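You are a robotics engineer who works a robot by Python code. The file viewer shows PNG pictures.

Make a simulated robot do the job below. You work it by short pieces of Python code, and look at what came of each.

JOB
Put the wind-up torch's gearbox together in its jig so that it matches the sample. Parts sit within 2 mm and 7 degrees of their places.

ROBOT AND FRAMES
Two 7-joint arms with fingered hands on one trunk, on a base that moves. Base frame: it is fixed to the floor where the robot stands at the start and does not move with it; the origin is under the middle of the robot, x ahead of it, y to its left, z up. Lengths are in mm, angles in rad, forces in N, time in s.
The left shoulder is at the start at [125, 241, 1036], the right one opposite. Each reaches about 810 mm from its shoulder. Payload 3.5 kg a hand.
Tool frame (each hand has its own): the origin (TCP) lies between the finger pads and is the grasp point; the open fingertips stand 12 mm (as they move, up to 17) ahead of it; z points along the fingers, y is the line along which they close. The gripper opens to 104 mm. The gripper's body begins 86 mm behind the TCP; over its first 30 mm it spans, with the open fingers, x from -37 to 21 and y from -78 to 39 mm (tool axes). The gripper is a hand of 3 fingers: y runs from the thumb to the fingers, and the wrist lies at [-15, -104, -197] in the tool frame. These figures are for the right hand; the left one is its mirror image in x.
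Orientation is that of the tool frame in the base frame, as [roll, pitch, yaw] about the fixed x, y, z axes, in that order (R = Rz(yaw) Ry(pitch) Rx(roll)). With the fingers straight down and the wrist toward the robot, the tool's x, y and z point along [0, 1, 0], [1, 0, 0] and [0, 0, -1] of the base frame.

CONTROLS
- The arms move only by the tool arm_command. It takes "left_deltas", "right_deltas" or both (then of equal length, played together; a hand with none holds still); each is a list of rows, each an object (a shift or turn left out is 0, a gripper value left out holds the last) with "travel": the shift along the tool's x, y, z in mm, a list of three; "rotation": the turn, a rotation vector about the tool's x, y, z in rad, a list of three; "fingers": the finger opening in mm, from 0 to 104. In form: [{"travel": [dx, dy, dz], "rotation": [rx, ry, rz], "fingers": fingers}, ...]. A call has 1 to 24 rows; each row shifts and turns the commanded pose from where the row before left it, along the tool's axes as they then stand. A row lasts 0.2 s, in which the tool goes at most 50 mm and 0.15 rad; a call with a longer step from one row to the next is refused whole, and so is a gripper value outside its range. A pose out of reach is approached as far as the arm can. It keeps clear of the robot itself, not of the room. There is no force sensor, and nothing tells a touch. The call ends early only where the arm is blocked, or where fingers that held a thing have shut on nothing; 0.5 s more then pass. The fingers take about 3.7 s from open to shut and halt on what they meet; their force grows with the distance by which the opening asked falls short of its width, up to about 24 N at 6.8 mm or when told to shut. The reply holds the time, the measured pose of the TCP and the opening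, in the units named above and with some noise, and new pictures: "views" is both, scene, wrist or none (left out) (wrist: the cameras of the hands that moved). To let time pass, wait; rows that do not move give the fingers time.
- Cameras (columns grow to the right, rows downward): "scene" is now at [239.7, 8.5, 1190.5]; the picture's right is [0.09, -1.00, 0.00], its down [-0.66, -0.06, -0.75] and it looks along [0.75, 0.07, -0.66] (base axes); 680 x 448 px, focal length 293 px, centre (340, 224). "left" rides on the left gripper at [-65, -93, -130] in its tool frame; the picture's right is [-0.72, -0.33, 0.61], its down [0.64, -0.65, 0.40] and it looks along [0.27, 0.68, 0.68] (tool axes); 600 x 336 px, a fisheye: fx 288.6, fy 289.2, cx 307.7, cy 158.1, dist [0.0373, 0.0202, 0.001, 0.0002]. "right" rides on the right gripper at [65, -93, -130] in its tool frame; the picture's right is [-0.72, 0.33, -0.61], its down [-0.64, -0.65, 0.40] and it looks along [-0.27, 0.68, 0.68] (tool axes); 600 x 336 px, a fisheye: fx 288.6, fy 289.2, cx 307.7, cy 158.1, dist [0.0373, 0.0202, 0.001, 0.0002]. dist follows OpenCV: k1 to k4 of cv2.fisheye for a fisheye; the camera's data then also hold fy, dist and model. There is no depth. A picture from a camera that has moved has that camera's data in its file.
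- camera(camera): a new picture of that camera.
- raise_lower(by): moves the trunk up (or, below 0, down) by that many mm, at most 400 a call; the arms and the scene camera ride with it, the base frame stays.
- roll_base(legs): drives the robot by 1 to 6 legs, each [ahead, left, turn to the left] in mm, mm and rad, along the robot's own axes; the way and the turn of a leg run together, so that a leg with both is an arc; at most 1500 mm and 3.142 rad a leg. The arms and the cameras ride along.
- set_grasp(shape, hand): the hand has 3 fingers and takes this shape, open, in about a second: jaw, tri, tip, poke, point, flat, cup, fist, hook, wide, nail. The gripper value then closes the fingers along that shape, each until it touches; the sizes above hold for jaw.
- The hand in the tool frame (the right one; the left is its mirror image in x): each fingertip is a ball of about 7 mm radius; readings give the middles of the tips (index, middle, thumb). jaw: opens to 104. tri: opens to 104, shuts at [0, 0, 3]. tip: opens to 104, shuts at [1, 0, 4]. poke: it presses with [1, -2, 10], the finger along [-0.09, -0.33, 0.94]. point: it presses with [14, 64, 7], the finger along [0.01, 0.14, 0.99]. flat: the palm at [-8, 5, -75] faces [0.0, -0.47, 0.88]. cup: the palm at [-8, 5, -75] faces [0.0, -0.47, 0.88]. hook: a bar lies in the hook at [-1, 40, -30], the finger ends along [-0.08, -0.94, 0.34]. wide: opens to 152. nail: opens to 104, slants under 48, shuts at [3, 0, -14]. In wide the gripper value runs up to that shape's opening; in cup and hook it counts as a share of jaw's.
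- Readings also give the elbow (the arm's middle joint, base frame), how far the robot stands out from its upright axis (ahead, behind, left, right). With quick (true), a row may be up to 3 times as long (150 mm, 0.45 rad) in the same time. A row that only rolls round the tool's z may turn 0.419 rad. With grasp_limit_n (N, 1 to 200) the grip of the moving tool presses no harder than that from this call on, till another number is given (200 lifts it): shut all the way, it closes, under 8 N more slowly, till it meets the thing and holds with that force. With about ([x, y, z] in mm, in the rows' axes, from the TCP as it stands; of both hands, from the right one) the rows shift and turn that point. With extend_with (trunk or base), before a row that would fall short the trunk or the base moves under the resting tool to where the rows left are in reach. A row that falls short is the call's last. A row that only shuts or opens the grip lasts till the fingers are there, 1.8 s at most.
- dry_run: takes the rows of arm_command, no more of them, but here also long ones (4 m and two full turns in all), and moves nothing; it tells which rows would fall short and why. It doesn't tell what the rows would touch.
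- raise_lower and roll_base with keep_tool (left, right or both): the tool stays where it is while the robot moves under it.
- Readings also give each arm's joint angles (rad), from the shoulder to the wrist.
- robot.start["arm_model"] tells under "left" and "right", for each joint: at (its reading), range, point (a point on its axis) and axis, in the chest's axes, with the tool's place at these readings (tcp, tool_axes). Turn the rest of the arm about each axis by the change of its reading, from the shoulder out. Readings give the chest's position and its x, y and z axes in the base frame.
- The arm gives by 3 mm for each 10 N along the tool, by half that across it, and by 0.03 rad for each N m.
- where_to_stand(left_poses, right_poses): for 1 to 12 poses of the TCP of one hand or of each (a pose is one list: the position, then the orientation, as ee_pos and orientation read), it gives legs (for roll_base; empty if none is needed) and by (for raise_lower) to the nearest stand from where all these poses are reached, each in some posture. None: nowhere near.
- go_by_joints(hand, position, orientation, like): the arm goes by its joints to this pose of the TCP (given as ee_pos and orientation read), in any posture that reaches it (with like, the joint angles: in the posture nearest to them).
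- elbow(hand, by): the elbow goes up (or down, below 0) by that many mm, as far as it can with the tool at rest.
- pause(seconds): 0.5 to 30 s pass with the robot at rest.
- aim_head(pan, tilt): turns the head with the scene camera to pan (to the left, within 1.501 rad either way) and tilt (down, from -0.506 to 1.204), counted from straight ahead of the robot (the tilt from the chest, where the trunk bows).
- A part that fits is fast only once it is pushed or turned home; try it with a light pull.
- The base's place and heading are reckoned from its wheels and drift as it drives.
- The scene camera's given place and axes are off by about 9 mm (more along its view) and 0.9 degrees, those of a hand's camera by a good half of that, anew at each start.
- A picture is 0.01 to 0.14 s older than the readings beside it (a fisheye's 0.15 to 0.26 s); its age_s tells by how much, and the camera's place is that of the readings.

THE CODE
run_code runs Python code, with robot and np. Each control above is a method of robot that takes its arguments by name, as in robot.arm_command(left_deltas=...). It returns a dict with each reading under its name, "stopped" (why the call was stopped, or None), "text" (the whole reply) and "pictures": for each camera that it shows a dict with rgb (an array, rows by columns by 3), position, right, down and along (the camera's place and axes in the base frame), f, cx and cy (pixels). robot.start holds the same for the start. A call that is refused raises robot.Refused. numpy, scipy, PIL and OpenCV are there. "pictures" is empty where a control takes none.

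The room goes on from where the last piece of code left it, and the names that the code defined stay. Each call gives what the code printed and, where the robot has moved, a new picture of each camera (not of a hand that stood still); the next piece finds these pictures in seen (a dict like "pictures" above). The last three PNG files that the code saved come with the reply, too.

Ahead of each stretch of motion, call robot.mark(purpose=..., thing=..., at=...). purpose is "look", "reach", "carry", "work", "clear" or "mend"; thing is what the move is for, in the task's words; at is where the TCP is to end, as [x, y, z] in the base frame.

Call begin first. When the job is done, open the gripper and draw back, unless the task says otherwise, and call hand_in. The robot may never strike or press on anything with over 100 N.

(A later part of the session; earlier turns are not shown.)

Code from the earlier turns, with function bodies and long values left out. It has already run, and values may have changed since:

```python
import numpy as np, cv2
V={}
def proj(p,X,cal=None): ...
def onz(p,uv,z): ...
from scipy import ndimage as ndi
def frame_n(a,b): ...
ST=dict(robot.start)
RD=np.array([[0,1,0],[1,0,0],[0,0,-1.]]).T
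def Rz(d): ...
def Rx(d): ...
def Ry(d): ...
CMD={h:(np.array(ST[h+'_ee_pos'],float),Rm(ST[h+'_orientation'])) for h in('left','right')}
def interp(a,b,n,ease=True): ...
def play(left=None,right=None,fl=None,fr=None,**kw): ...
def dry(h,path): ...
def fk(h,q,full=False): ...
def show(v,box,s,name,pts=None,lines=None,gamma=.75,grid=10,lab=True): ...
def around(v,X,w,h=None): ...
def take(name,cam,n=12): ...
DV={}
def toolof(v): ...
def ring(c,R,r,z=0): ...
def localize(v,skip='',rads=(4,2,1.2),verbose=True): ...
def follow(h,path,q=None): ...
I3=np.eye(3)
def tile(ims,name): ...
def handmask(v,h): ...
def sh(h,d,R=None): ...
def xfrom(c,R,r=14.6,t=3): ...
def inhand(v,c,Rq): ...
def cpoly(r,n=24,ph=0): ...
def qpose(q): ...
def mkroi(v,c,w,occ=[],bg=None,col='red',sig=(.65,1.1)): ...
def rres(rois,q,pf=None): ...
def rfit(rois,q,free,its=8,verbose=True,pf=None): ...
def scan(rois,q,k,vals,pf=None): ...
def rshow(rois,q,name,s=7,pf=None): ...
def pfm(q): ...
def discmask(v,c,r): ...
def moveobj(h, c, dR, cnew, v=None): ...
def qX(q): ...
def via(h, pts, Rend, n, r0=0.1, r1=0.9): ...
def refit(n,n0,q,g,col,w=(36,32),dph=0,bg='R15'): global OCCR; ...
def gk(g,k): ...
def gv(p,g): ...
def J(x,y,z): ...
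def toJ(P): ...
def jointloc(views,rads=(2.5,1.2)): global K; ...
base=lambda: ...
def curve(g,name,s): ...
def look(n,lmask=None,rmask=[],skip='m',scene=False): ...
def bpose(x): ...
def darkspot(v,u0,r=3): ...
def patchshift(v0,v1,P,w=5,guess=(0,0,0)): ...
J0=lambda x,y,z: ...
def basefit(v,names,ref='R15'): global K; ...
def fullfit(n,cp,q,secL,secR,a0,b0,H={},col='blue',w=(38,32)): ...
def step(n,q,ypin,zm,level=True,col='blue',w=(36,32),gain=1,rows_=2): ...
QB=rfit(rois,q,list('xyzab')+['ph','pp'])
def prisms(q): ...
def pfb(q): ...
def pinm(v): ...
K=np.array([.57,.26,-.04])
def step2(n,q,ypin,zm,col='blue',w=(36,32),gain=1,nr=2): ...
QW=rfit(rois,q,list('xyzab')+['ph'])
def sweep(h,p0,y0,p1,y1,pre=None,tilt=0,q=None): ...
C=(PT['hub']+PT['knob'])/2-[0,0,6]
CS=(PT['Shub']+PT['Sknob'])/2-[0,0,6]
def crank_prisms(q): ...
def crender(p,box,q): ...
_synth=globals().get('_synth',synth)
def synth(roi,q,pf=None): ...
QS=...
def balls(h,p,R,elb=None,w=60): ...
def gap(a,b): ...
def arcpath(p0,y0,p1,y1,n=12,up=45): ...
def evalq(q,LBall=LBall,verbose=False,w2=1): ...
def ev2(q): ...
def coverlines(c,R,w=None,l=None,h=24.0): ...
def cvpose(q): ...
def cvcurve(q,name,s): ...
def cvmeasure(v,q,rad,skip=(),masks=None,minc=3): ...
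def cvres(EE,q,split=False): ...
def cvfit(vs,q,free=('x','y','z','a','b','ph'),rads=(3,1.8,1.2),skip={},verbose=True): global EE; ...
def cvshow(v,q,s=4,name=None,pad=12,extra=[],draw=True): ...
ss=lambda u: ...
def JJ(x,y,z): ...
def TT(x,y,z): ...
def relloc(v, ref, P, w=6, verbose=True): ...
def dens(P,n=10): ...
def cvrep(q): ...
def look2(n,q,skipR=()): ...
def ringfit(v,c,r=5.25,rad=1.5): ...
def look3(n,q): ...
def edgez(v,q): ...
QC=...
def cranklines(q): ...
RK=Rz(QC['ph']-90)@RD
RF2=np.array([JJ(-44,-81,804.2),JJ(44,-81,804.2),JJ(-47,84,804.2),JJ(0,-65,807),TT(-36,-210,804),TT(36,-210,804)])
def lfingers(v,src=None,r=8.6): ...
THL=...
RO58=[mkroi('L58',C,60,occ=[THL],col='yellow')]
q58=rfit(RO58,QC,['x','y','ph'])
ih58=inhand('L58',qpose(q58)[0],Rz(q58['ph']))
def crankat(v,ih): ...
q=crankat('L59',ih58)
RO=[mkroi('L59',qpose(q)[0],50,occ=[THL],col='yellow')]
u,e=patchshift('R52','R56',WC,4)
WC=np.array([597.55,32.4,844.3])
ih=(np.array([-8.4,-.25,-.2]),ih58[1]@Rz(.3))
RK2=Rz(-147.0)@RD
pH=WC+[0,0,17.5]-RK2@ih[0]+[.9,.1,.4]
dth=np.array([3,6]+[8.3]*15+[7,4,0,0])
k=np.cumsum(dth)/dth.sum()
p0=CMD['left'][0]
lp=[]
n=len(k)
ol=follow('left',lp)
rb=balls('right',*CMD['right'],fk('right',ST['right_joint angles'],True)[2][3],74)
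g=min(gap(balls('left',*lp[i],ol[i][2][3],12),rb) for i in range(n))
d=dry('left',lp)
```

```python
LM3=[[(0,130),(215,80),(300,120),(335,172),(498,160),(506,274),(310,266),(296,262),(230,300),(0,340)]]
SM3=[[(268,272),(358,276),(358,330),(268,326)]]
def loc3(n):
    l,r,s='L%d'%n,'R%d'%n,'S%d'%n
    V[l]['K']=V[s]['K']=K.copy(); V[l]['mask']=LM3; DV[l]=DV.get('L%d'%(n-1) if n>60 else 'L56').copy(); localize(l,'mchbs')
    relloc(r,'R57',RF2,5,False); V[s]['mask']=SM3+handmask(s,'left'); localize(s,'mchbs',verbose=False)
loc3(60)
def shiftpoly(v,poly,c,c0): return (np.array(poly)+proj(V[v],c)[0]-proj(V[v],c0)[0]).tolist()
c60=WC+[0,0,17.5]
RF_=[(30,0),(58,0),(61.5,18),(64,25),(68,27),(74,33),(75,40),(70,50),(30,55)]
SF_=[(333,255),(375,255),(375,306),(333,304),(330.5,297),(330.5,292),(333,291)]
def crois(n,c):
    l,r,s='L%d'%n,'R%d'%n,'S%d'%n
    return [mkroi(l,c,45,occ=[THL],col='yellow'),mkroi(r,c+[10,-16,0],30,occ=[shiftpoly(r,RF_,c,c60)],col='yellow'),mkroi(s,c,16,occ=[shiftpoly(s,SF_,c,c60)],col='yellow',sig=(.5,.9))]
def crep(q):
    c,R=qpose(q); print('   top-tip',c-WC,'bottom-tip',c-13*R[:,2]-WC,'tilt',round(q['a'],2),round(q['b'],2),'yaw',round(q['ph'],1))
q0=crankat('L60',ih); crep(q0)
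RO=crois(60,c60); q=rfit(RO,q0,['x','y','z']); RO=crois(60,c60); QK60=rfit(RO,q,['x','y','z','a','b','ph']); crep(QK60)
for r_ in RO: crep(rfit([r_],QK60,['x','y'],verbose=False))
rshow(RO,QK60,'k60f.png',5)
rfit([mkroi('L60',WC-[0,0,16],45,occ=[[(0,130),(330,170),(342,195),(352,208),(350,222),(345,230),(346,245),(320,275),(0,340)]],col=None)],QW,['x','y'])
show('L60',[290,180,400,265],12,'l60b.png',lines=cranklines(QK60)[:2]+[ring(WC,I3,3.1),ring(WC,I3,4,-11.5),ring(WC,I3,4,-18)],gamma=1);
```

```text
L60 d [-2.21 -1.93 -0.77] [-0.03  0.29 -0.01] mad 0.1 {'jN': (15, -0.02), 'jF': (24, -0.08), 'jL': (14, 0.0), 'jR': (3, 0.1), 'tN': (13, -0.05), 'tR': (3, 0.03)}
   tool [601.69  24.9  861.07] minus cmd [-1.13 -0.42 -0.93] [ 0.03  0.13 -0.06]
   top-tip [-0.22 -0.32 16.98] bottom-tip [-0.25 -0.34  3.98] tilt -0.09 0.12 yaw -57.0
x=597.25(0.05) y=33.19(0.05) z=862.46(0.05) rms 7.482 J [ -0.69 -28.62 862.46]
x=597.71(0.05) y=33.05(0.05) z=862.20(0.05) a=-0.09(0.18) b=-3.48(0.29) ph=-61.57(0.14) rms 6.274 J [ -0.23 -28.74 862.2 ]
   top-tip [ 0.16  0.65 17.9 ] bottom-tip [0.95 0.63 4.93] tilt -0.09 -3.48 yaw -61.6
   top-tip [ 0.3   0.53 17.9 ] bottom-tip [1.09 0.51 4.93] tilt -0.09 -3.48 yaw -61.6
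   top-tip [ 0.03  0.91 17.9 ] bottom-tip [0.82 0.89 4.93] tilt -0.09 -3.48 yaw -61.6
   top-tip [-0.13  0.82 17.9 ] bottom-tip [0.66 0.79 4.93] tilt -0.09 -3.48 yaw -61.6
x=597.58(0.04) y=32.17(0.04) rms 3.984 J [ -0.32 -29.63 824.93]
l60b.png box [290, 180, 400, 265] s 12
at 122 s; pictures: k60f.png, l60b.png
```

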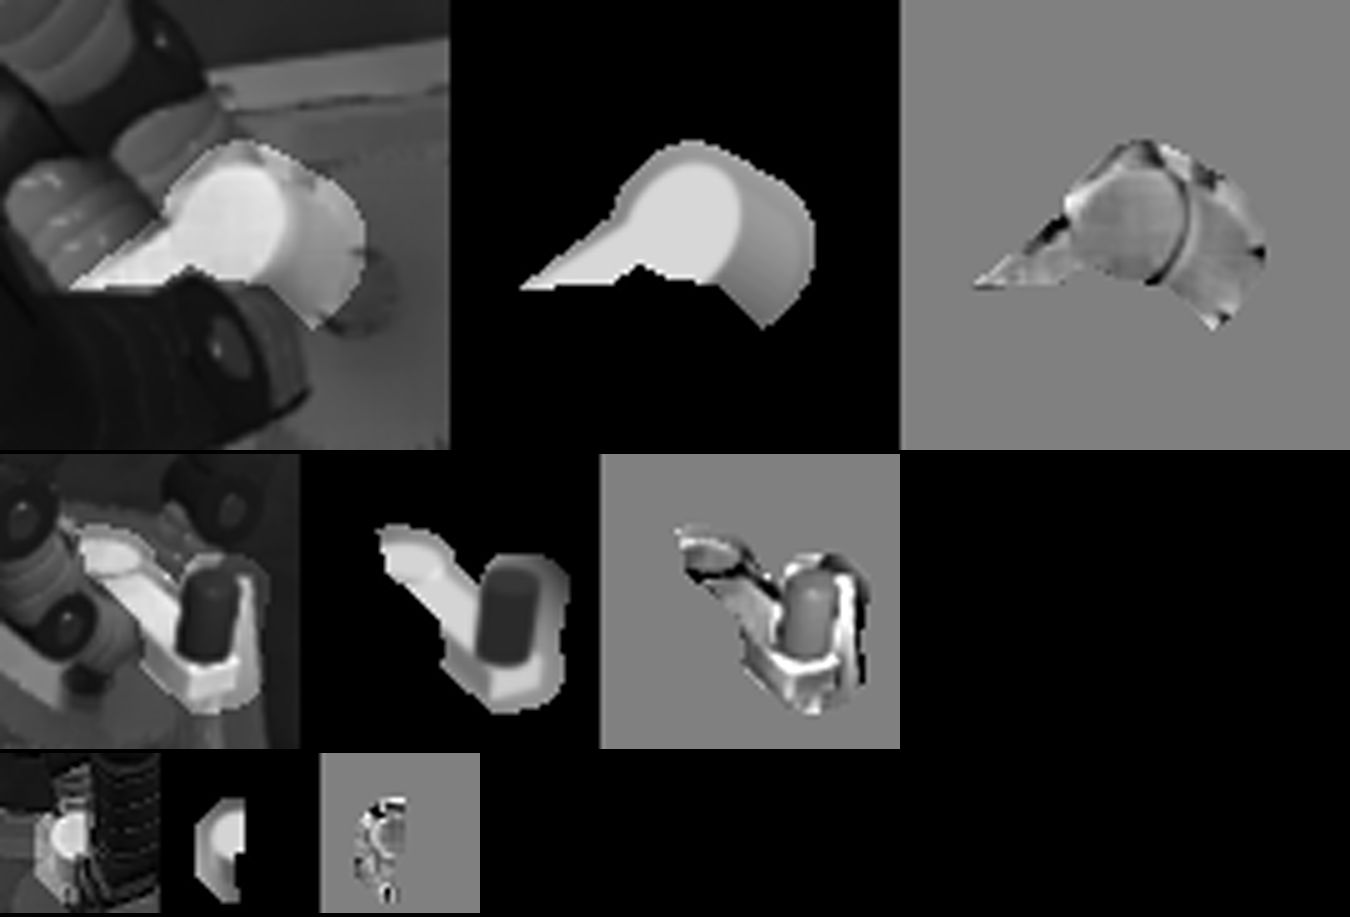

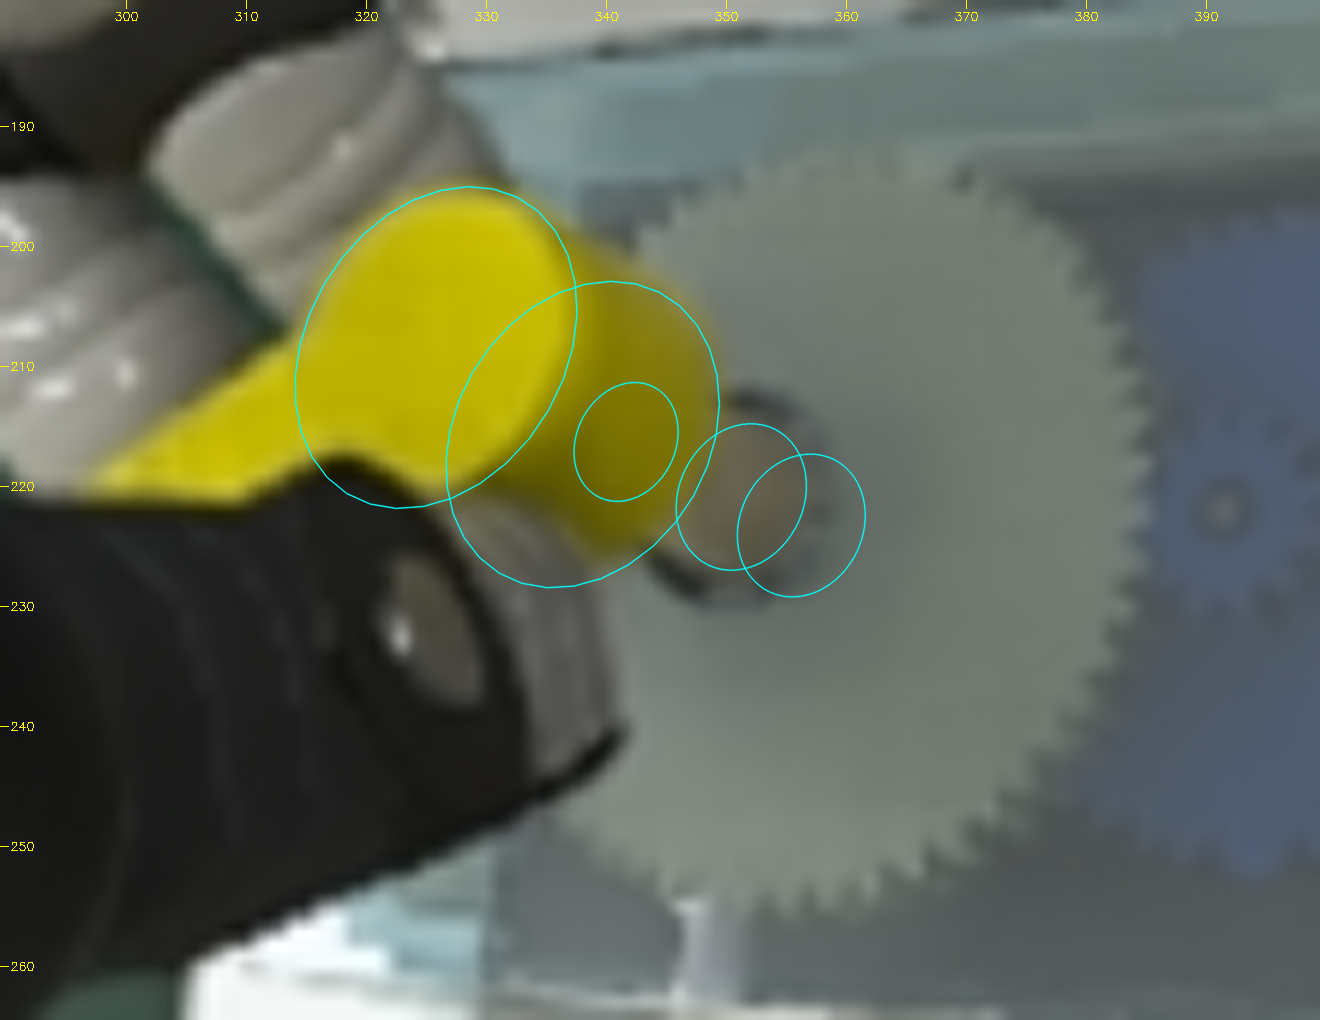

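```python
def synth(roi,q,pf=None):
    if 'kd' not in q: return _synth(roi,q,pf)
    Cc=crender(V[roi['v']],roi['box'],q); h,w=Cc.shape[:2]
    yy,xx=np.mgrid[:h,:w]; xx=xx/w*2-1; yy=yy/h*2-1; p1=[1,xx,yy]; p2=p1+[xx*xx,xx*yy,yy*yy]; out=[]
    if 'W' not in roi: roi['W']=roi['M']&(ndi.distance_transform_edt(Cc[...,0]>.5)<3.1)
    M=roi['W']
    for k,I in enumerate(roi['I']):
        D=ndi.gaussian_filter(Cc,(roi['sig'][k],roi['sig'][k],0))
        b=[D[...,0]*m for m in p2]+[D[...,i] for i in range(1,7)]+[D[...,2]*xx,D[...,2]*yy]
        if roi['B']: b+=[D[...,0]*roi['B'][k]/100]
        b=np.stack(b,-1); A=b[M]; co=np.linalg.solve(A.T@A+1e-3*np.eye(A.shape[1]),A.T@I[M]); out.append(b@co)
    return out
def crois(n,c):
    l,r,s='L%d'%n,'R%d'%n,'S%d'%n
    return [mkroi(l,c,45,occ=[THL],col='yellow'),mkroi(r,c+[10,-16,0],30,occ=[shiftpoly(r,RF_,c,c60),shiftpoly(r,[(76,0),(102,0),(100,18),(90,20),(84,22),(81,27),(76,22)],c,c60)],col='yellow',bg='R59'),mkroi(s,c,16,occ=[shiftpoly(s,SF_,c,c60)],col='yellow',sig=(.5,.9))]
q=QK60
for it in range(2): RO=crois(60,c60); q=rfit(RO,q,['x','y','z','a','b','ph']); crep(q)
QK60=q
print('R only'); crep(rfit(RO[1:2],q,['x','y','a','b','ph']))
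print('R only, level'); crep(rfit(RO[1:2],{**q,'a':0,'b':0},['x','y','ph']))
print('L only'); crep(rfit(RO[:1],q,['x','y','a','b','ph']))
for v in('L58','L59'):
    q1=crankat(v,ih); q2=rfit([mkroi(v,qpose(q1)[0],45,occ=[THL],col='yellow')],q1,['x','y','a','b','ph']); print(v,Rz(-144.3)@[q2['a']-q1['a'],q2['b']-q1['b'],q2['ph']-q1['ph']],Rz(-144.3)@(qpose(q2)[0]-qpose(q1)[0]))
tile([show('R60',[52,8,102,58],14,None,gamma=1),show('R60',[52,8,102,58],14,None,lines=cranklines(QK60),gamma=1)],'r60b.png')
tile([show(v,[285,185,355,235],9,None) for v in('L58','L59','L60')],'k60c.png')
```

```text
x=597.85(0.04) y=33.18(0.05) z=862.50(0.06) a=-0.13(0.17) b=-2.65(0.25) ph=-62.07(0.12) rms 5.764 J [ -0.1 -28.6 862.5]
   top-tip [ 0.3   0.78 18.2 ] bottom-tip [0.9  0.75 5.21] tilt -0.13 -2.65 yaw -62.1
x=597.85(0.04) y=33.18(0.05) z=862.50(0.06) a=-0.13(0.17) b=-2.65(0.25) ph=-62.07(0.12) rms 5.785 J [ -0.1 -28.6 862.5]
   top-tip [ 0.3   0.78 18.2 ] bottom-tip [0.9  0.75 5.21] tilt -0.13 -2.65 yaw -62.1
R only
x=597.31(0.11) y=34.17(0.18) a=-1.15(0.27) b=0.81(0.42) ph=-61.44(0.21) rms 5.967 J [ -0.69 -27.64 862.5 ]
   top-tip [-0.24  1.77 18.2 ] bottom-tip [-0.42  1.51  5.2 ] tilt -1.15 0.81 yaw -61.4
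R only, level
x=597.09(0.10) y=34.49(0.10) ph=-60.80(0.21) rms 6.025 J [ -0.92 -27.33 862.5 ]
   top-tip [-0.46  2.09 18.2 ] bottom-tip [-0.46  2.09  5.2 ] tilt 0 0 yaw -60.8
L only
x=597.85(0.04) y=33.00(0.04) a=0.13(0.31) b=-3.31(0.41) ph=-60.13(0.39) rms 4.913 J [ -0.09 -28.79 862.5 ]
   top-tip [ 0.3  0.6 18.2] bottom-tip [1.05 0.63 5.22] tilt 0.13 -3.31 yaw -60.1
x=706.57(0.03) y=-137.98(0.03) a=0.26(0.21) b=2.21(0.22) ph=83.24(0.34) rms 4.294 J [ 116.66 -194.38  823.03]
L58 [ 1.08 -1.94 -3.98] [-0.09 -0.25  0.  ]
x=706.16(0.03) y=-140.56(0.03) a=1.45(0.23) b=2.62(0.24) ph=86.04(0.30) rms 4.22 J [ 116.37 -196.98  853.8 ]
L59 [ 0.35 -2.95 -1.14] [-0.32 -0.27  0.  ]
None box [52, 8, 102, 58] s 14
None box [52, 8, 102, 58] s 14
None box [285, 185, 355, 235] s 9
None box [285, 185, 355, 235] s 9
None box [285, 185, 355, 235] s 9
at 122 s; pictures: r60b.png, k60c.png
```

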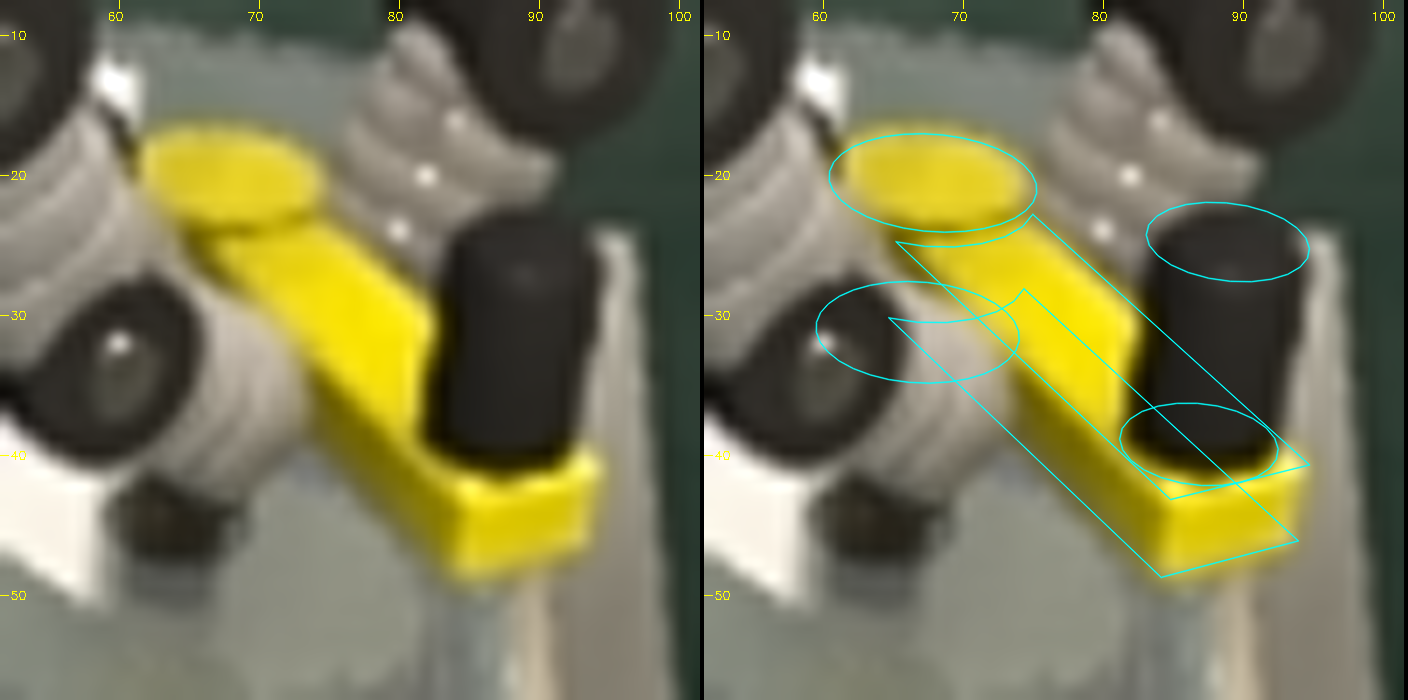

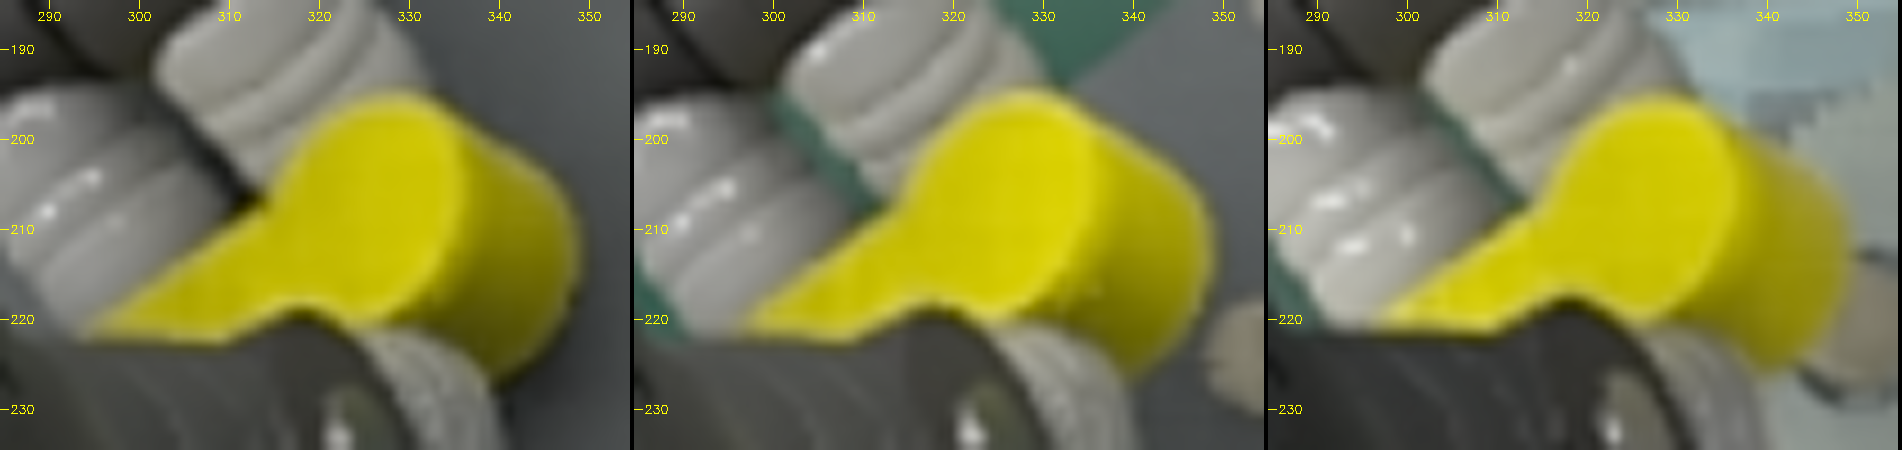

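```python
cb=WC+[.25,.65,5.4]
tg=moveobj('left',cb,Rx(.8)@Ry(.5)@Rz(4.3),WC+[0,0,1.3],'L60')
play(left=interp(CMD['left'],tg,3)+[tg]*3)
def look4(n,q,free=('x','y','z','a','b','ph')):
    global RO
    l,r,s='L%d'%n,'R%d'%n,'S%d'%n; take(l,'left'); take(r,'right'); take(s,'scene',16); loc3(n)
    for it in range(2): RO=crois(n,qpose(q)[0]); q=rfit(RO,q,list(free) if it else ['x','y','z'],verbose=bool(it))
    crep(q)
    for r_ in RO: print(r_['v'],end=''); crep(rfit([r_],q,['x','y']+(['a','b','ph'] if r_['v'][0]!='S' else []),verbose=False))
    c=qpose(q)[0]
    tile([show(l,[295,182,375,250],8,None,gamma=.9,lines=[ring(WC,I3,4,-11.5)]),show(r,around(r,c+[8,-12,-3],30,28),10,None,gamma=.9),show(s,around(s,c,20,26),10,None)],'k%d.png'%n)
    return q
QK61=look4(61,{**QK60,'x':WC[0],'y':WC[1],'z':858.4,'a':0,'b':-1,'ph':-57.5})
```

```text
left cmd [603.26  24.83 857.75] meas-cmd [ 1.34  1.77 -0.55] fk-cmd [ 0.09  1.18 -0.7 ] [-0.08 -0.28 -0.41] w 9.1 [[-5.8, 12.3, 4.2], [10.9, 12.3, 4.8], [-0.6, -11.2, 3.6]] q [1.747, 0.276, -1.314, 1.339, 2.044, -1.669, -1.367]
t 122.8 stopped None chest [216.0, -0.9, 1042.4]
L61 [641.4 131.8 987.3] in tool [ -63.48  -93.3  -128.89] [-0.18 -0.02 -0.03] in cmd [ -64.09  -95.36 -128.37]
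R61 [ 563.1 -289.7 1033.1] in tool [  65.85  -94.09 -129.34] [-0.01  0.07  0.06] in cmd [  66.86  -94.28 -129.1 ]
L61 d [-2.8  -1.14 -0.53] [-0.02  0.28  0.03] mad 0.09 {'jN': (22, -0.01), 'jF': (24, -0.05), 'jL': (14, -0.02), 'tN': (11, -0.05)}
   tool [602.58  24.59 856.94] minus cmd [-0.68 -0.23 -0.81] [-0.1  -0.21 -0.26]
x=598.39(0.05) y=32.67(0.05) z=858.41(0.07) a=-0.22(0.20) b=-0.66(0.25) ph=-58.70(0.13) rms 5.882 J [  0.47 -29.08 858.41]
   top-tip [ 0.84  0.27 14.11] bottom-tip [0.99 0.22 1.11] tilt -0.22 -0.66 yaw -58.7
L61   top-tip [ 0.8   0.02 14.11] bottom-tip [1.22 0.21 1.12] tilt 0.86 -1.85 yaw -57.0
R61   top-tip [-0.37  1.14 14.11] bottom-tip [-0.6   1.17  1.11] tilt 0.14 0.98 yaw -56.4
S61   top-tip [-0.11  0.03 14.11] bottom-tip [ 0.03 -0.02  1.11] tilt -0.22 -0.66 yaw -58.7
None box [295, 182, 375, 250] s 8
None box [45, 4, 105, 60] s 10
None box [311, 263, 351, 315] s 10
at 123 s; pictures: scene, left, k61.png
```

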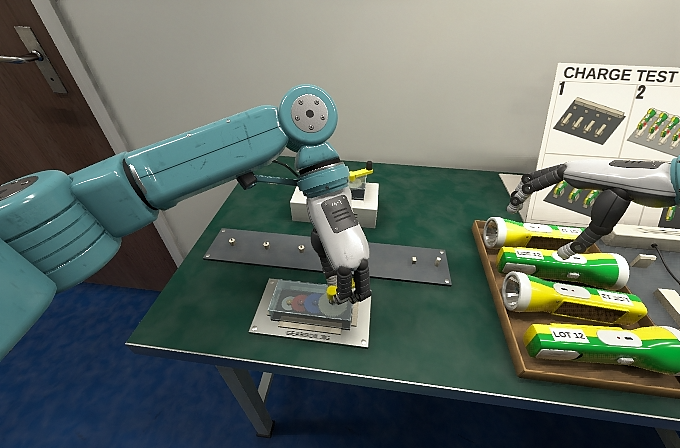

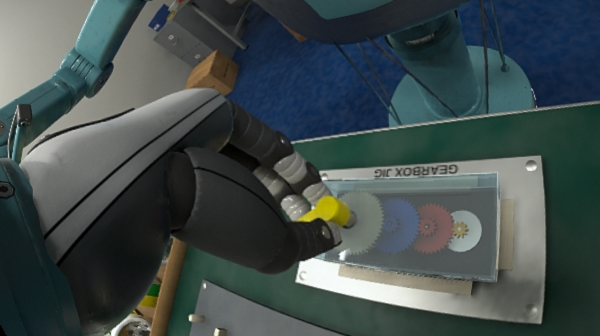

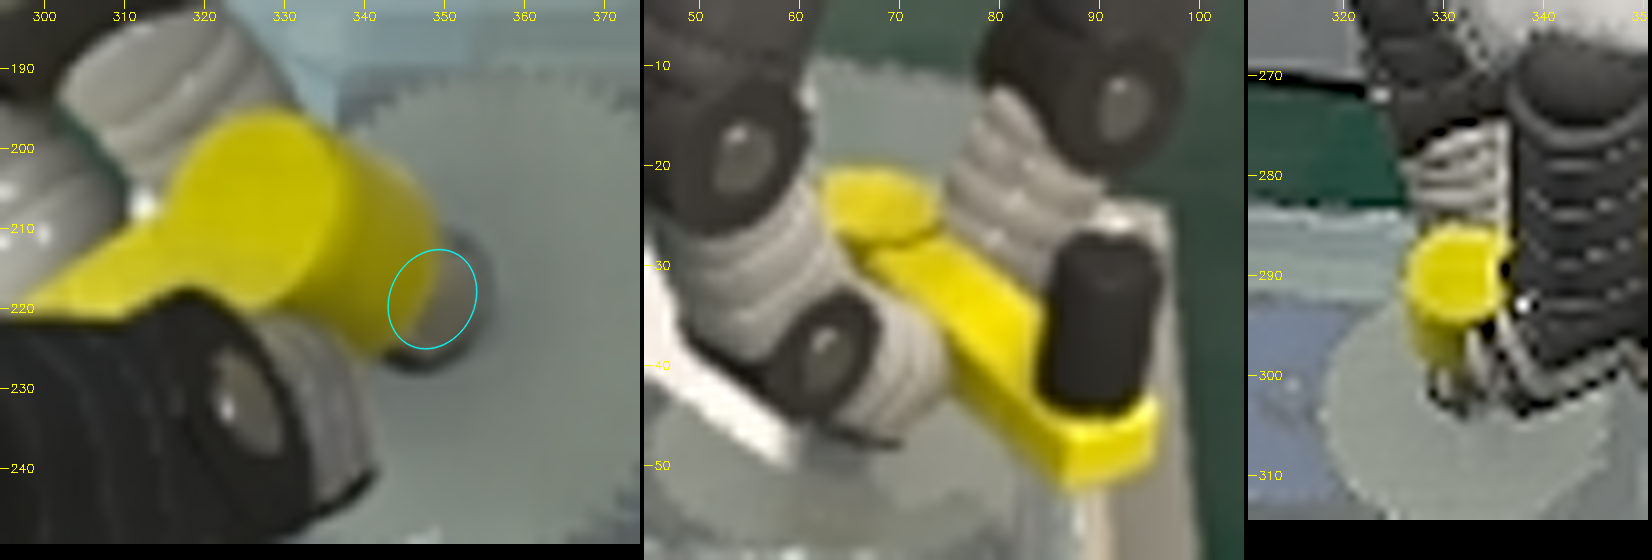

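```python
qw=rfit([mkroi('L61',WC-[0,0,16],45,occ=[[(0,130),(330,170),(342,195),(352,208),(350,222),(345,230),(346,245),(320,275),(0,340)]],col=None)],QW,['x','y'])
dx=-np.clip(.5*(.8-(qw['x']-WC[0])),0,.5); print(dx)
play(left=[sh('left',[dx,-.1,-z]) for z in(.7,1.6,2.7,3.9,5.2,5.2,5.2,5.2)])
QK62=look4(62,{**QK61,'x':WC[0]+.3,'z':QK61['z']-4.7})
```

```text
x=597.46(0.05) y=32.07(0.06) rms 5.431 J [ -0.44 -29.73 824.93]
-0.4461254447670854
left cmd [602.82  24.73 852.55] meas-cmd [-0.62  0.37  0.65] fk-cmd [-0.78 -0.35  0.15] [-0.18 -0.33 -0.43] w 9.1 [[-5.8, 12.3, 4.2], [10.9, 12.3, 4.8], [-0.6, -11.2, 3.6]] q [1.738, 0.276, -1.316, 1.346, 2.037, -1.66, -1.367]
t 124.5 stopped None chest [216.0, -1.0, 1042.4]
L62 [639.7 131.4 983.2] in tool [ -63.94  -94.52 -128.78] [-0.23 -0.06 -0.12] in cmd [ -64.63  -94.18 -129.46]
R62 [ 563.1 -289.7 1033.1] in tool [  65.85  -94.09 -129.34] [-0.01  0.07  0.06] in cmd [  66.86  -94.28 -129.1 ]
L62 d [-2.52 -1.88 -1.02] [-0.04  0.25 -0.06] mad 0.11 {'jN': (22, 0.02), 'jF': (24, -0.06), 'jL': (14, 0.03), 'tN': (10, -0.1)}
   tool [601.21  23.42 852.36] minus cmd [-1.61 -1.31 -0.19] [-0.11 -0.22 -0.24]
x=596.85(0.05) y=31.49(0.05) z=853.76(0.06) a=0.16(0.19) b=-1.24(0.26) ph=-58.32(0.13) rms 5.695 J [ -1.02 -30.34 853.76]
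   top-tip [-0.7  -0.91  9.46] bottom-tip [-0.42 -0.88 -3.54] tilt 0.16 -1.24 yaw -58.3
L62   top-tip [-0.78 -1.19  9.46] bottom-tip [ 0.13 -0.93 -3.51] tilt 1.17 -3.99 yaw -56.4
R62   top-tip [-1.09 -0.43  9.46] bottom-tip [-1.28 -0.62 -3.54] tilt -0.85 0.81 yaw -57.8
S62   top-tip [-1.33 -1.06  9.46] bottom-tip [-1.05 -1.02 -3.54] tilt 0.16 -1.24 yaw -58.3
None box [295, 182, 375, 250] s 8
None box [43, 9, 103, 65] s 10
None box [312, 266, 352, 318] s 10
at 125 s; pictures: scene, left, k62.png
```

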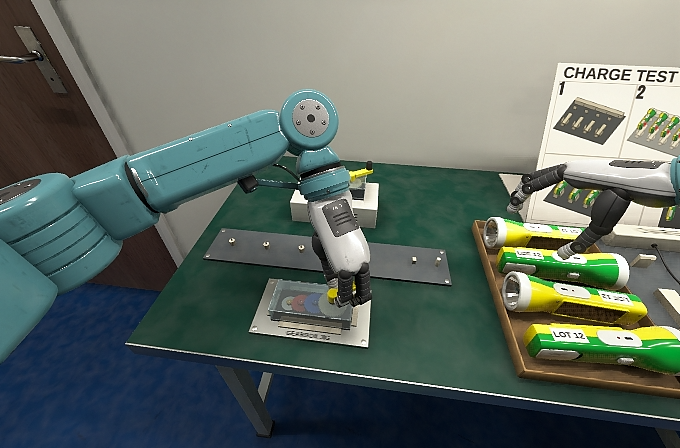

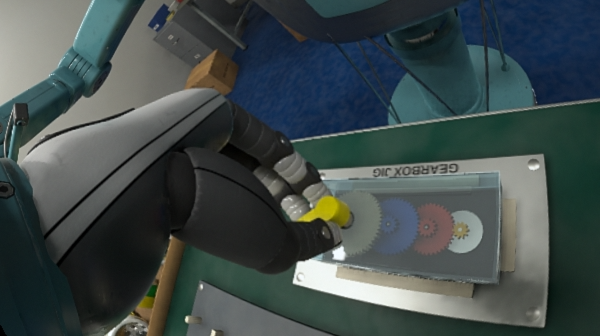

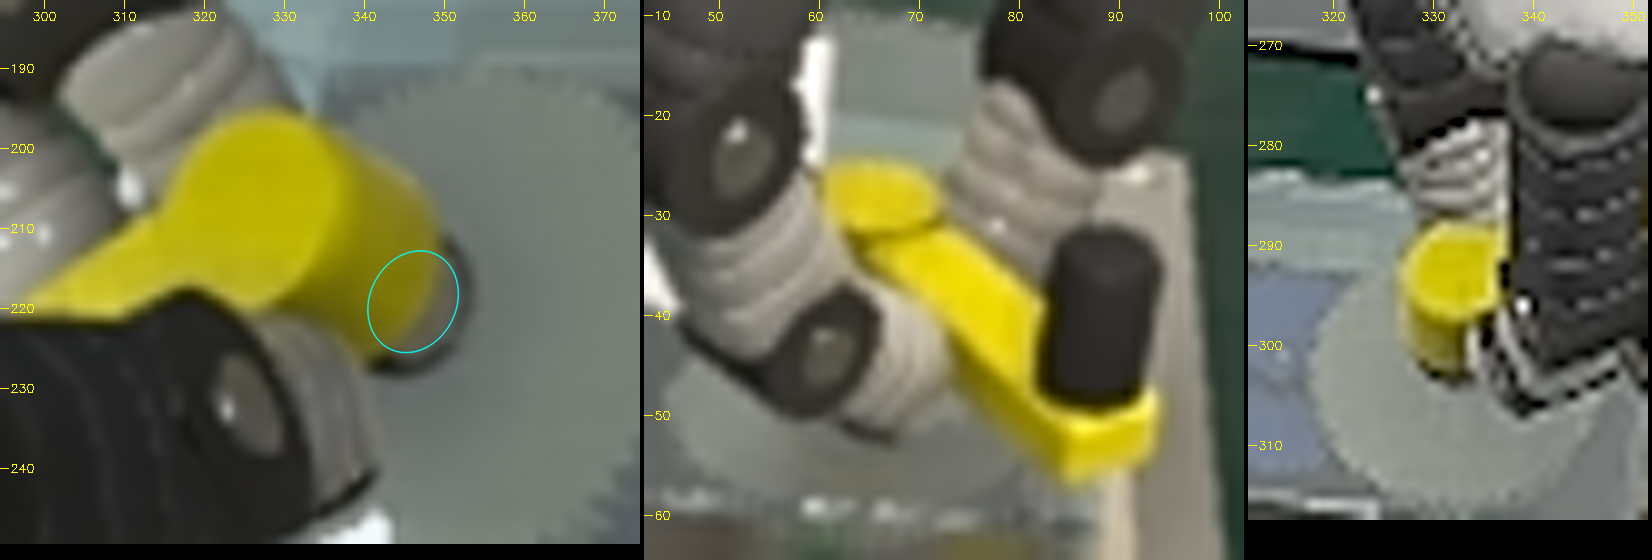

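```python
robot.mark(purpose='work',thing='crank',at=[float(x) for x in CMD['left'][0]-[0,0,6.5]])
play(left=[sh('left',[.25,.35,-z]) for z in(1.2,2.6,4.1,5.6,7,7,7,7)])
QK63=look4(63,{**QK62,'x':WC[0]-.2,'y':WC[1]-.3,'z':848.6})
```

```text
left cmd [603.07  25.08 845.55] meas-cmd [1.33 0.82 1.75] fk-cmd [ 0.35 -0.03  0.45] [-0.11 -0.33 -0.34] w 8.8 [[-5.8, 12.3, 4.2], [10.9, 12.3, 4.8], [-1.9, -10.2, 2.8]] q [1.726, 0.276, -1.319, 1.34, 2.026, -1.656, -1.377]
t 126.6 stopped None chest [215.9, -1.1, 1042.4]
L63 [640.3 133.  975.8] in tool [ -65.52  -93.71 -127.26] [-0.17 -0.11 -0.1 ] in cmd [ -65.41  -95.22 -129.05]
R63 [ 563.1 -289.9 1033.1] in tool [  65.79  -94.01 -129.33] [-0.01  0.07  0.07] in cmd [  66.7   -94.39 -129.15]
L63 d [-1.94 -2.18 -0.32] [-0.05  0.22 -0.05] mad 0.1 {'jN': (22, -0.03), 'jF': (22, -0.07), 'jL': (14, 0.01), 'tN': (10, -0.09)}
   tool [602.34  24.55 845.81] minus cmd [-0.72 -0.52  0.26] [-0.19 -0.21 -0.25]
x=597.04(0.05) y=32.07(0.06) z=847.32(0.07) a=1.28(0.21) b=-2.88(0.28) ph=-54.07(0.15) rms 6.032 J [ -0.86 -29.75 847.32]
   top-tip [-0.51 -0.33  3.02] bottom-tip [ 0.14 -0.04 -9.96] tilt 1.28 -2.88 yaw -54.1
L63   top-tip [-0.64 -0.56  3.02] bottom-tip [ 0.88 -0.47 -9.89] tilt 0.37 -6.73 yaw -50.4
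R63   top-tip [-0.96  0.25  3.02] bottom-tip [-1.15  0.11 -9.98] tilt -0.59 0.83 yaw -53.6
S63   top-tip [-0.74 -0.41  3.02] bottom-tip [-0.09 -0.12 -9.96] tilt 1.28 -2.88 yaw -54.1
None box [295, 182, 375, 250] s 8
None box [42, 14, 102, 70] s 10
None box [312, 268, 352, 320] s 10
at 127 s; pictures: scene, left, k63.png
```

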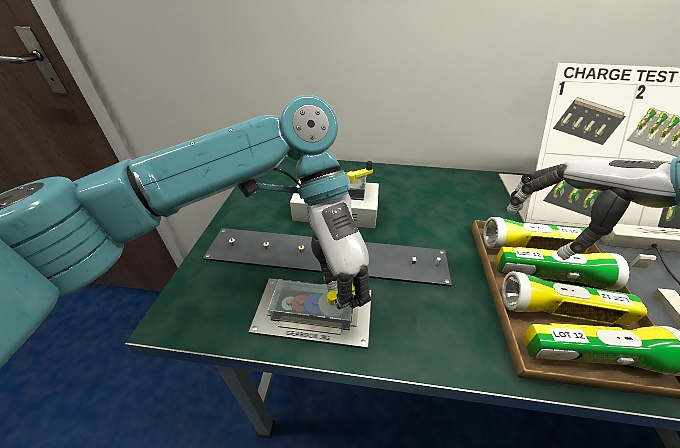

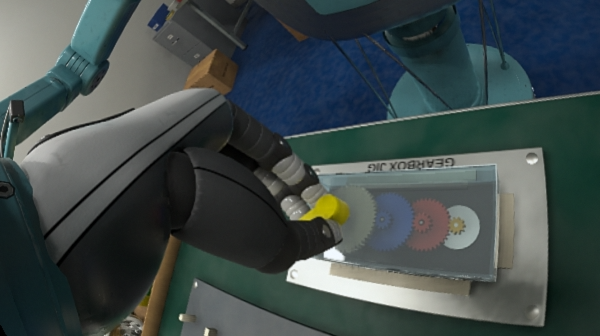

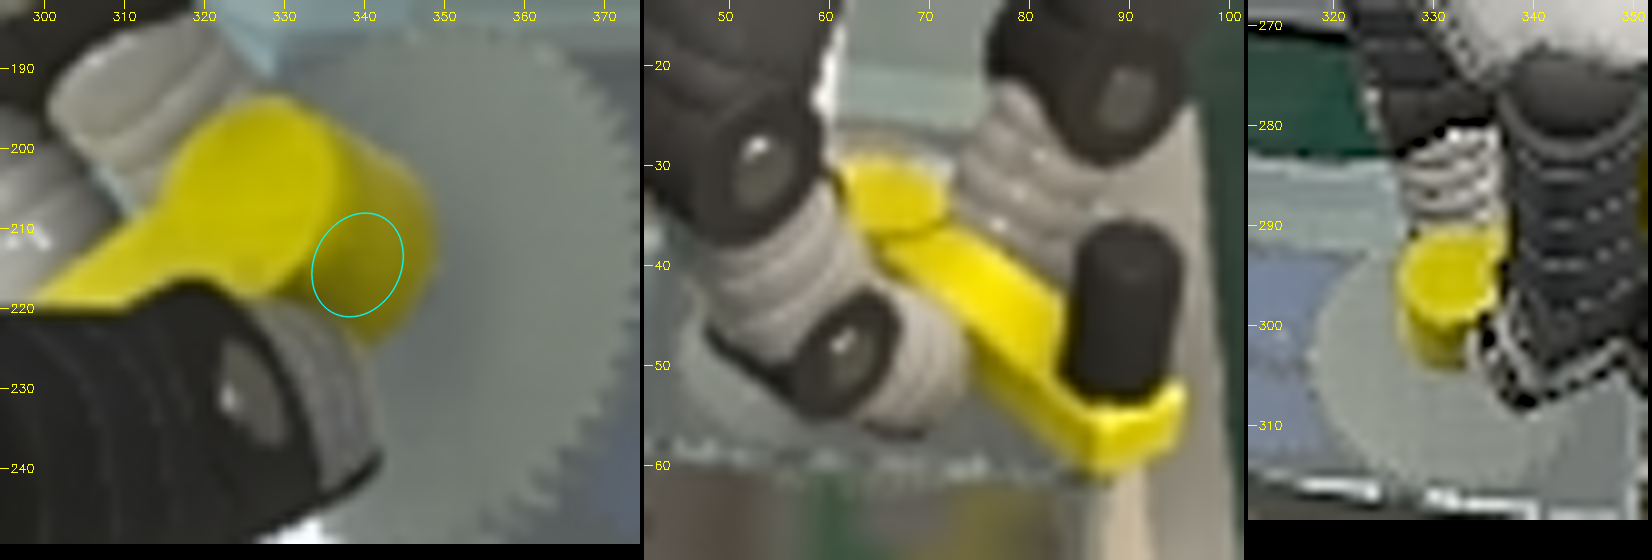

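```python
c=qpose(QK63)[0]
path=[moveobj('left',c,Rz(-3*min(1,s*2)),c+[0,0,-3.8*s],'L63') for s in(.2,.45,.75,1,1,1,1)]
robot.mark(purpose='work',thing='crank',at=[float(x) for x in path[-1][0]])
play(left=path)
QK64=look4(64,{**QK63,'a':0,'b':0,'ph':-56.5,'z':847})
```

```text
left cmd [602.67  24.81 841.75] meas-cmd [ 0.03 -1.11  3.05] fk-cmd [-0.02 -0.29  3.82] [-0.15 -0.18 -0.05] w 9.4 [[-5.6, 10.9, 4.7], [10.9, 12.3, 4.8], [-1.1, -10.5, 1.9]] q [1.726, 0.257, -1.319, 1.316, 2.028, -1.686, -1.419]
t 128.2 stopped None chest [215.6, -1.1, 1042.4]
L64 [644.1 128.8 975.9] in tool [ -65.49  -93.91 -129.77] [-0.11 -0.05  0.01] in cmd [ -64.74  -93.04 -132.97]
R64 [ 562.8 -289.9 1033.1] in tool [  65.29  -94.17 -129.03] [0.   0.08 0.07] in cmd [  66.88  -94.63 -129.18]
L64 d [-1.42 -1.08 -0.63] [0.01 0.17 0.05] mad 0.1 {'jN': (21, -0.02), 'jF': (24, -0.09), 'jL': (14, -0.05), 'tN': (11, -0.09)}
   tool [601.5   23.64 845.36] minus cmd [-1.17 -1.17  3.61] [-0.04 -0.14  0.03]
x=597.23(0.04) y=31.66(0.05) z=847.24(0.06) a=1.58(0.18) b=-1.56(0.24) ph=-58.46(0.12) rms 5.474 J [ -0.65 -30.16 847.24]
   top-tip [-0.32 -0.74  2.94] bottom-tip [  0.03  -0.38 -10.05] tilt 1.58 -1.56 yaw -58.5
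L64   top-tip [-0.42 -0.95  2.94] bottom-tip [  0.25  -0.42 -10.03] tilt 2.32 -2.94 yaw -56.6
R64   top-tip [-0.36 -0.31  2.94] bottom-tip [ -0.58  -0.32 -10.06] tilt -0.05 0.97 yaw -58.7
S64   top-tip [-0.71 -0.79  2.94] bottom-tip [ -0.35  -0.43 -10.05] tilt 1.58 -1.56 yaw -58.5
None box [295, 182, 375, 250] s 8
None box [42, 14, 102, 70] s 10
None box [312, 268, 352, 320] s 10
at 128 s; pictures: scene, k64.png
```

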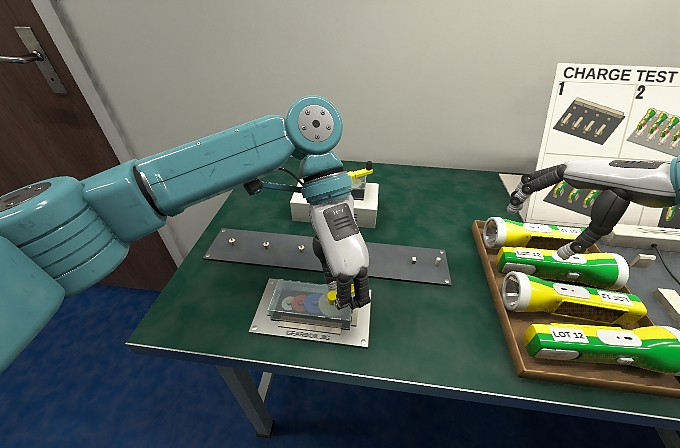

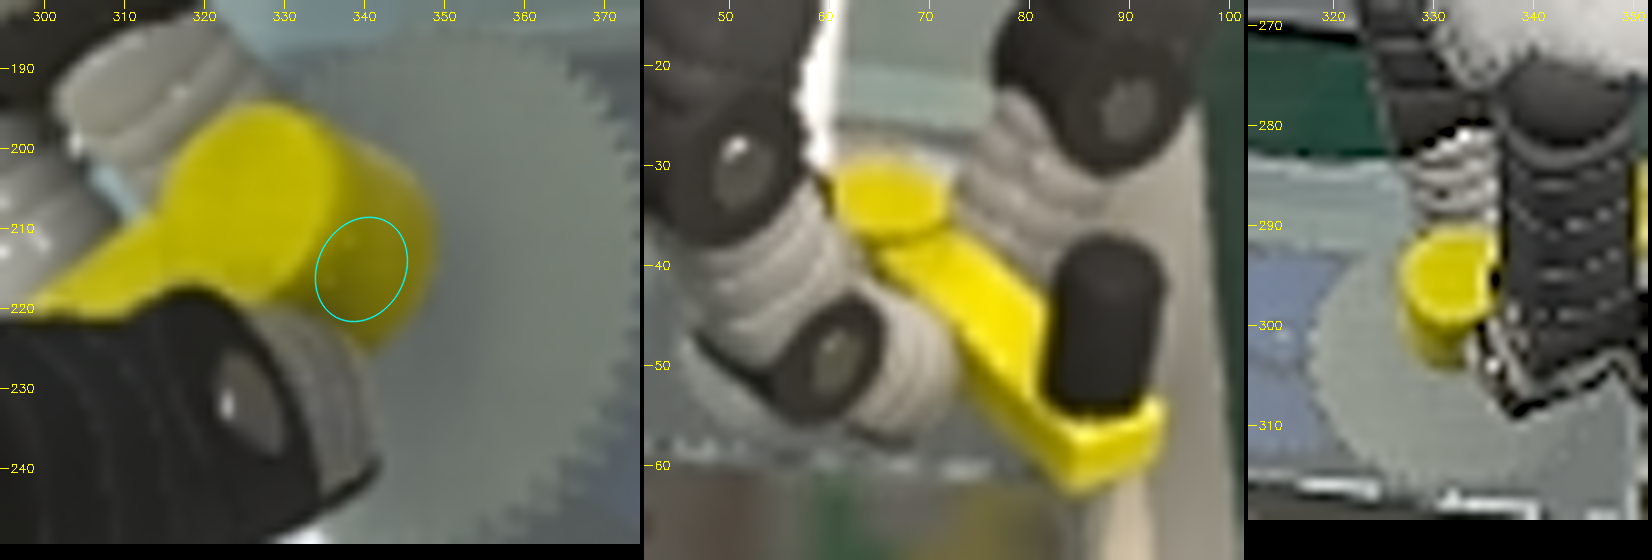

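```python
robot.mark(purpose='work',thing='crank',at=[float(x) for x in CMD['left'][0]+[0,0,6.3]])
play(left=[sh('left',[0,0,z]) for z in(2.5,4.7,6.3,6.3,6.3,6.3)])
QK65=look4(65,{**QK64,'a':0,'b':0,'z':849})
GO=[[(0,130),(325,170),(340,192),(352,205),(351,222),(345,230),(346,245),(320,275),(0,340)]]
for n in(63,64,65):
    l='L%d'%n; print(n,'white',end=' '); rfit([mkroi(l,WC-[0,0,16],45,occ=GO,col=None)],{**QW,'x':597.4,'y':32.0,'z':825.5},['x','z'])
    print('   blue',end=' '); rfit([mkroi(l,np.array([QB['x'],QB['y'],821]),36,occ=[cv2.convexHull(proj(V[l],ring(WC,I3,24.5,-19)).astype(np.float32))[:,0].tolist()],col='blue')],QB,['x','z'])
tile([show(v,[295,160,510,300],4,None,gamma=.8) for v in('L64','L65')],'pull65.png')
tile([show(v,[262,270,365,335],8,None,gamma=.8) for v in('S64','S65')],'pull65s.png')
```

```text
left cmd [602.67  24.81 848.05] meas-cmd [0.63 0.19 0.25] fk-cmd [-0.74  0.28  0.44] [ 0.17 -0.11 -0.25] w 9.3 [[-5.6, 10.9, 4.7], [10.9, 12.3, 4.8], [-0.1, -11.2, 3.2]] q [1.731, 0.255, -1.316, 1.318, 2.03, -1.695, -1.412]
t 129.7 stopped None chest [216.0, -1.0, 1042.4]
L65 [644.8  128.25 979.1 ] in tool [ -64.35  -93.08 -129.18] [-0.24 -0.04 -0.16] in cmd [ -63.84  -93.3  -129.88]
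R65 [ 563.1 -289.8 1033.2] in tool [  65.35  -94.25 -129.04] [-0.01  0.08  0.06] in cmd [  66.79  -94.31 -129.22]
L65 d [-2.06 -0.64 -0.37] [-0.02  0.25 -0.05] mad 0.09 {'jN': (21, -0.05), 'jF': (24, -0.08), 'jL': (14, -0.01), 'jR': (3, 0.17), 'tN': (11, -0.08)}
   tool [601.4   24.09 848.42] minus cmd [-1.27 -0.72  0.37] [ 0.2  -0.09 -0.01]
x=597.95(0.04) y=32.25(0.05) z=850.38(0.06) a=0.98(0.18) b=-1.47(0.25) ph=-61.10(0.12) rms 5.394 J [  0.05 -29.53 850.38]
   top-tip [ 0.4  -0.15  6.08] bottom-tip [ 0.74  0.07 -6.92] tilt 0.98 -1.47 yaw -61.1
L65   top-tip [ 0.4  -0.27  6.08] bottom-tip [ 0.8   0.21 -6.91] tilt 2.09 -1.77 yaw -60.8
R65   top-tip [-0.56  0.54  6.08] bottom-tip [-0.8   0.62 -6.92] tilt 0.34 1.06 yaw -59.6
S65   top-tip [-0.01 -0.49  6.08] bottom-tip [ 0.33 -0.27 -6.92] tilt 0.98 -1.47 yaw -61.1
None box [295, 182, 375, 250] s 8
None box [43, 11, 103, 67] s 10
None box [312, 267, 352, 319] s 10
63 white x=598.13(0.06) z=828.85(0.14) rms 4.27 J [  0.24 -29.77 828.85]
   blue x=599.00(0.03) z=821.01(0.07) rms 1.942 J [ -0.13  -3.95 821.01]
64 white x=597.42(0.05) z=825.36(0.09) rms 4.04 J [ -0.47 -29.8  825.36]
   blue x=598.95(0.03) z=821.13(0.06) rms 1.816 J [ -0.18  -3.95 821.13]
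65 white x=596.43(0.06) z=828.03(0.11) rms 4.008 J [ -1.46 -29.85 828.03]
   blue x=599.13(0.03) z=821.18(0.07) rms 1.876 J [  0.    -3.94 821.18]
None box [295, 160, 510, 300] s 4
None box [295, 160, 510, 300] s 4
None box [262, 270, 365, 335] s 8
None box [262, 270, 365, 335] s 8
at 130 s; pictures: scene, left, k65.png, pull65.png, pull65s.png
```

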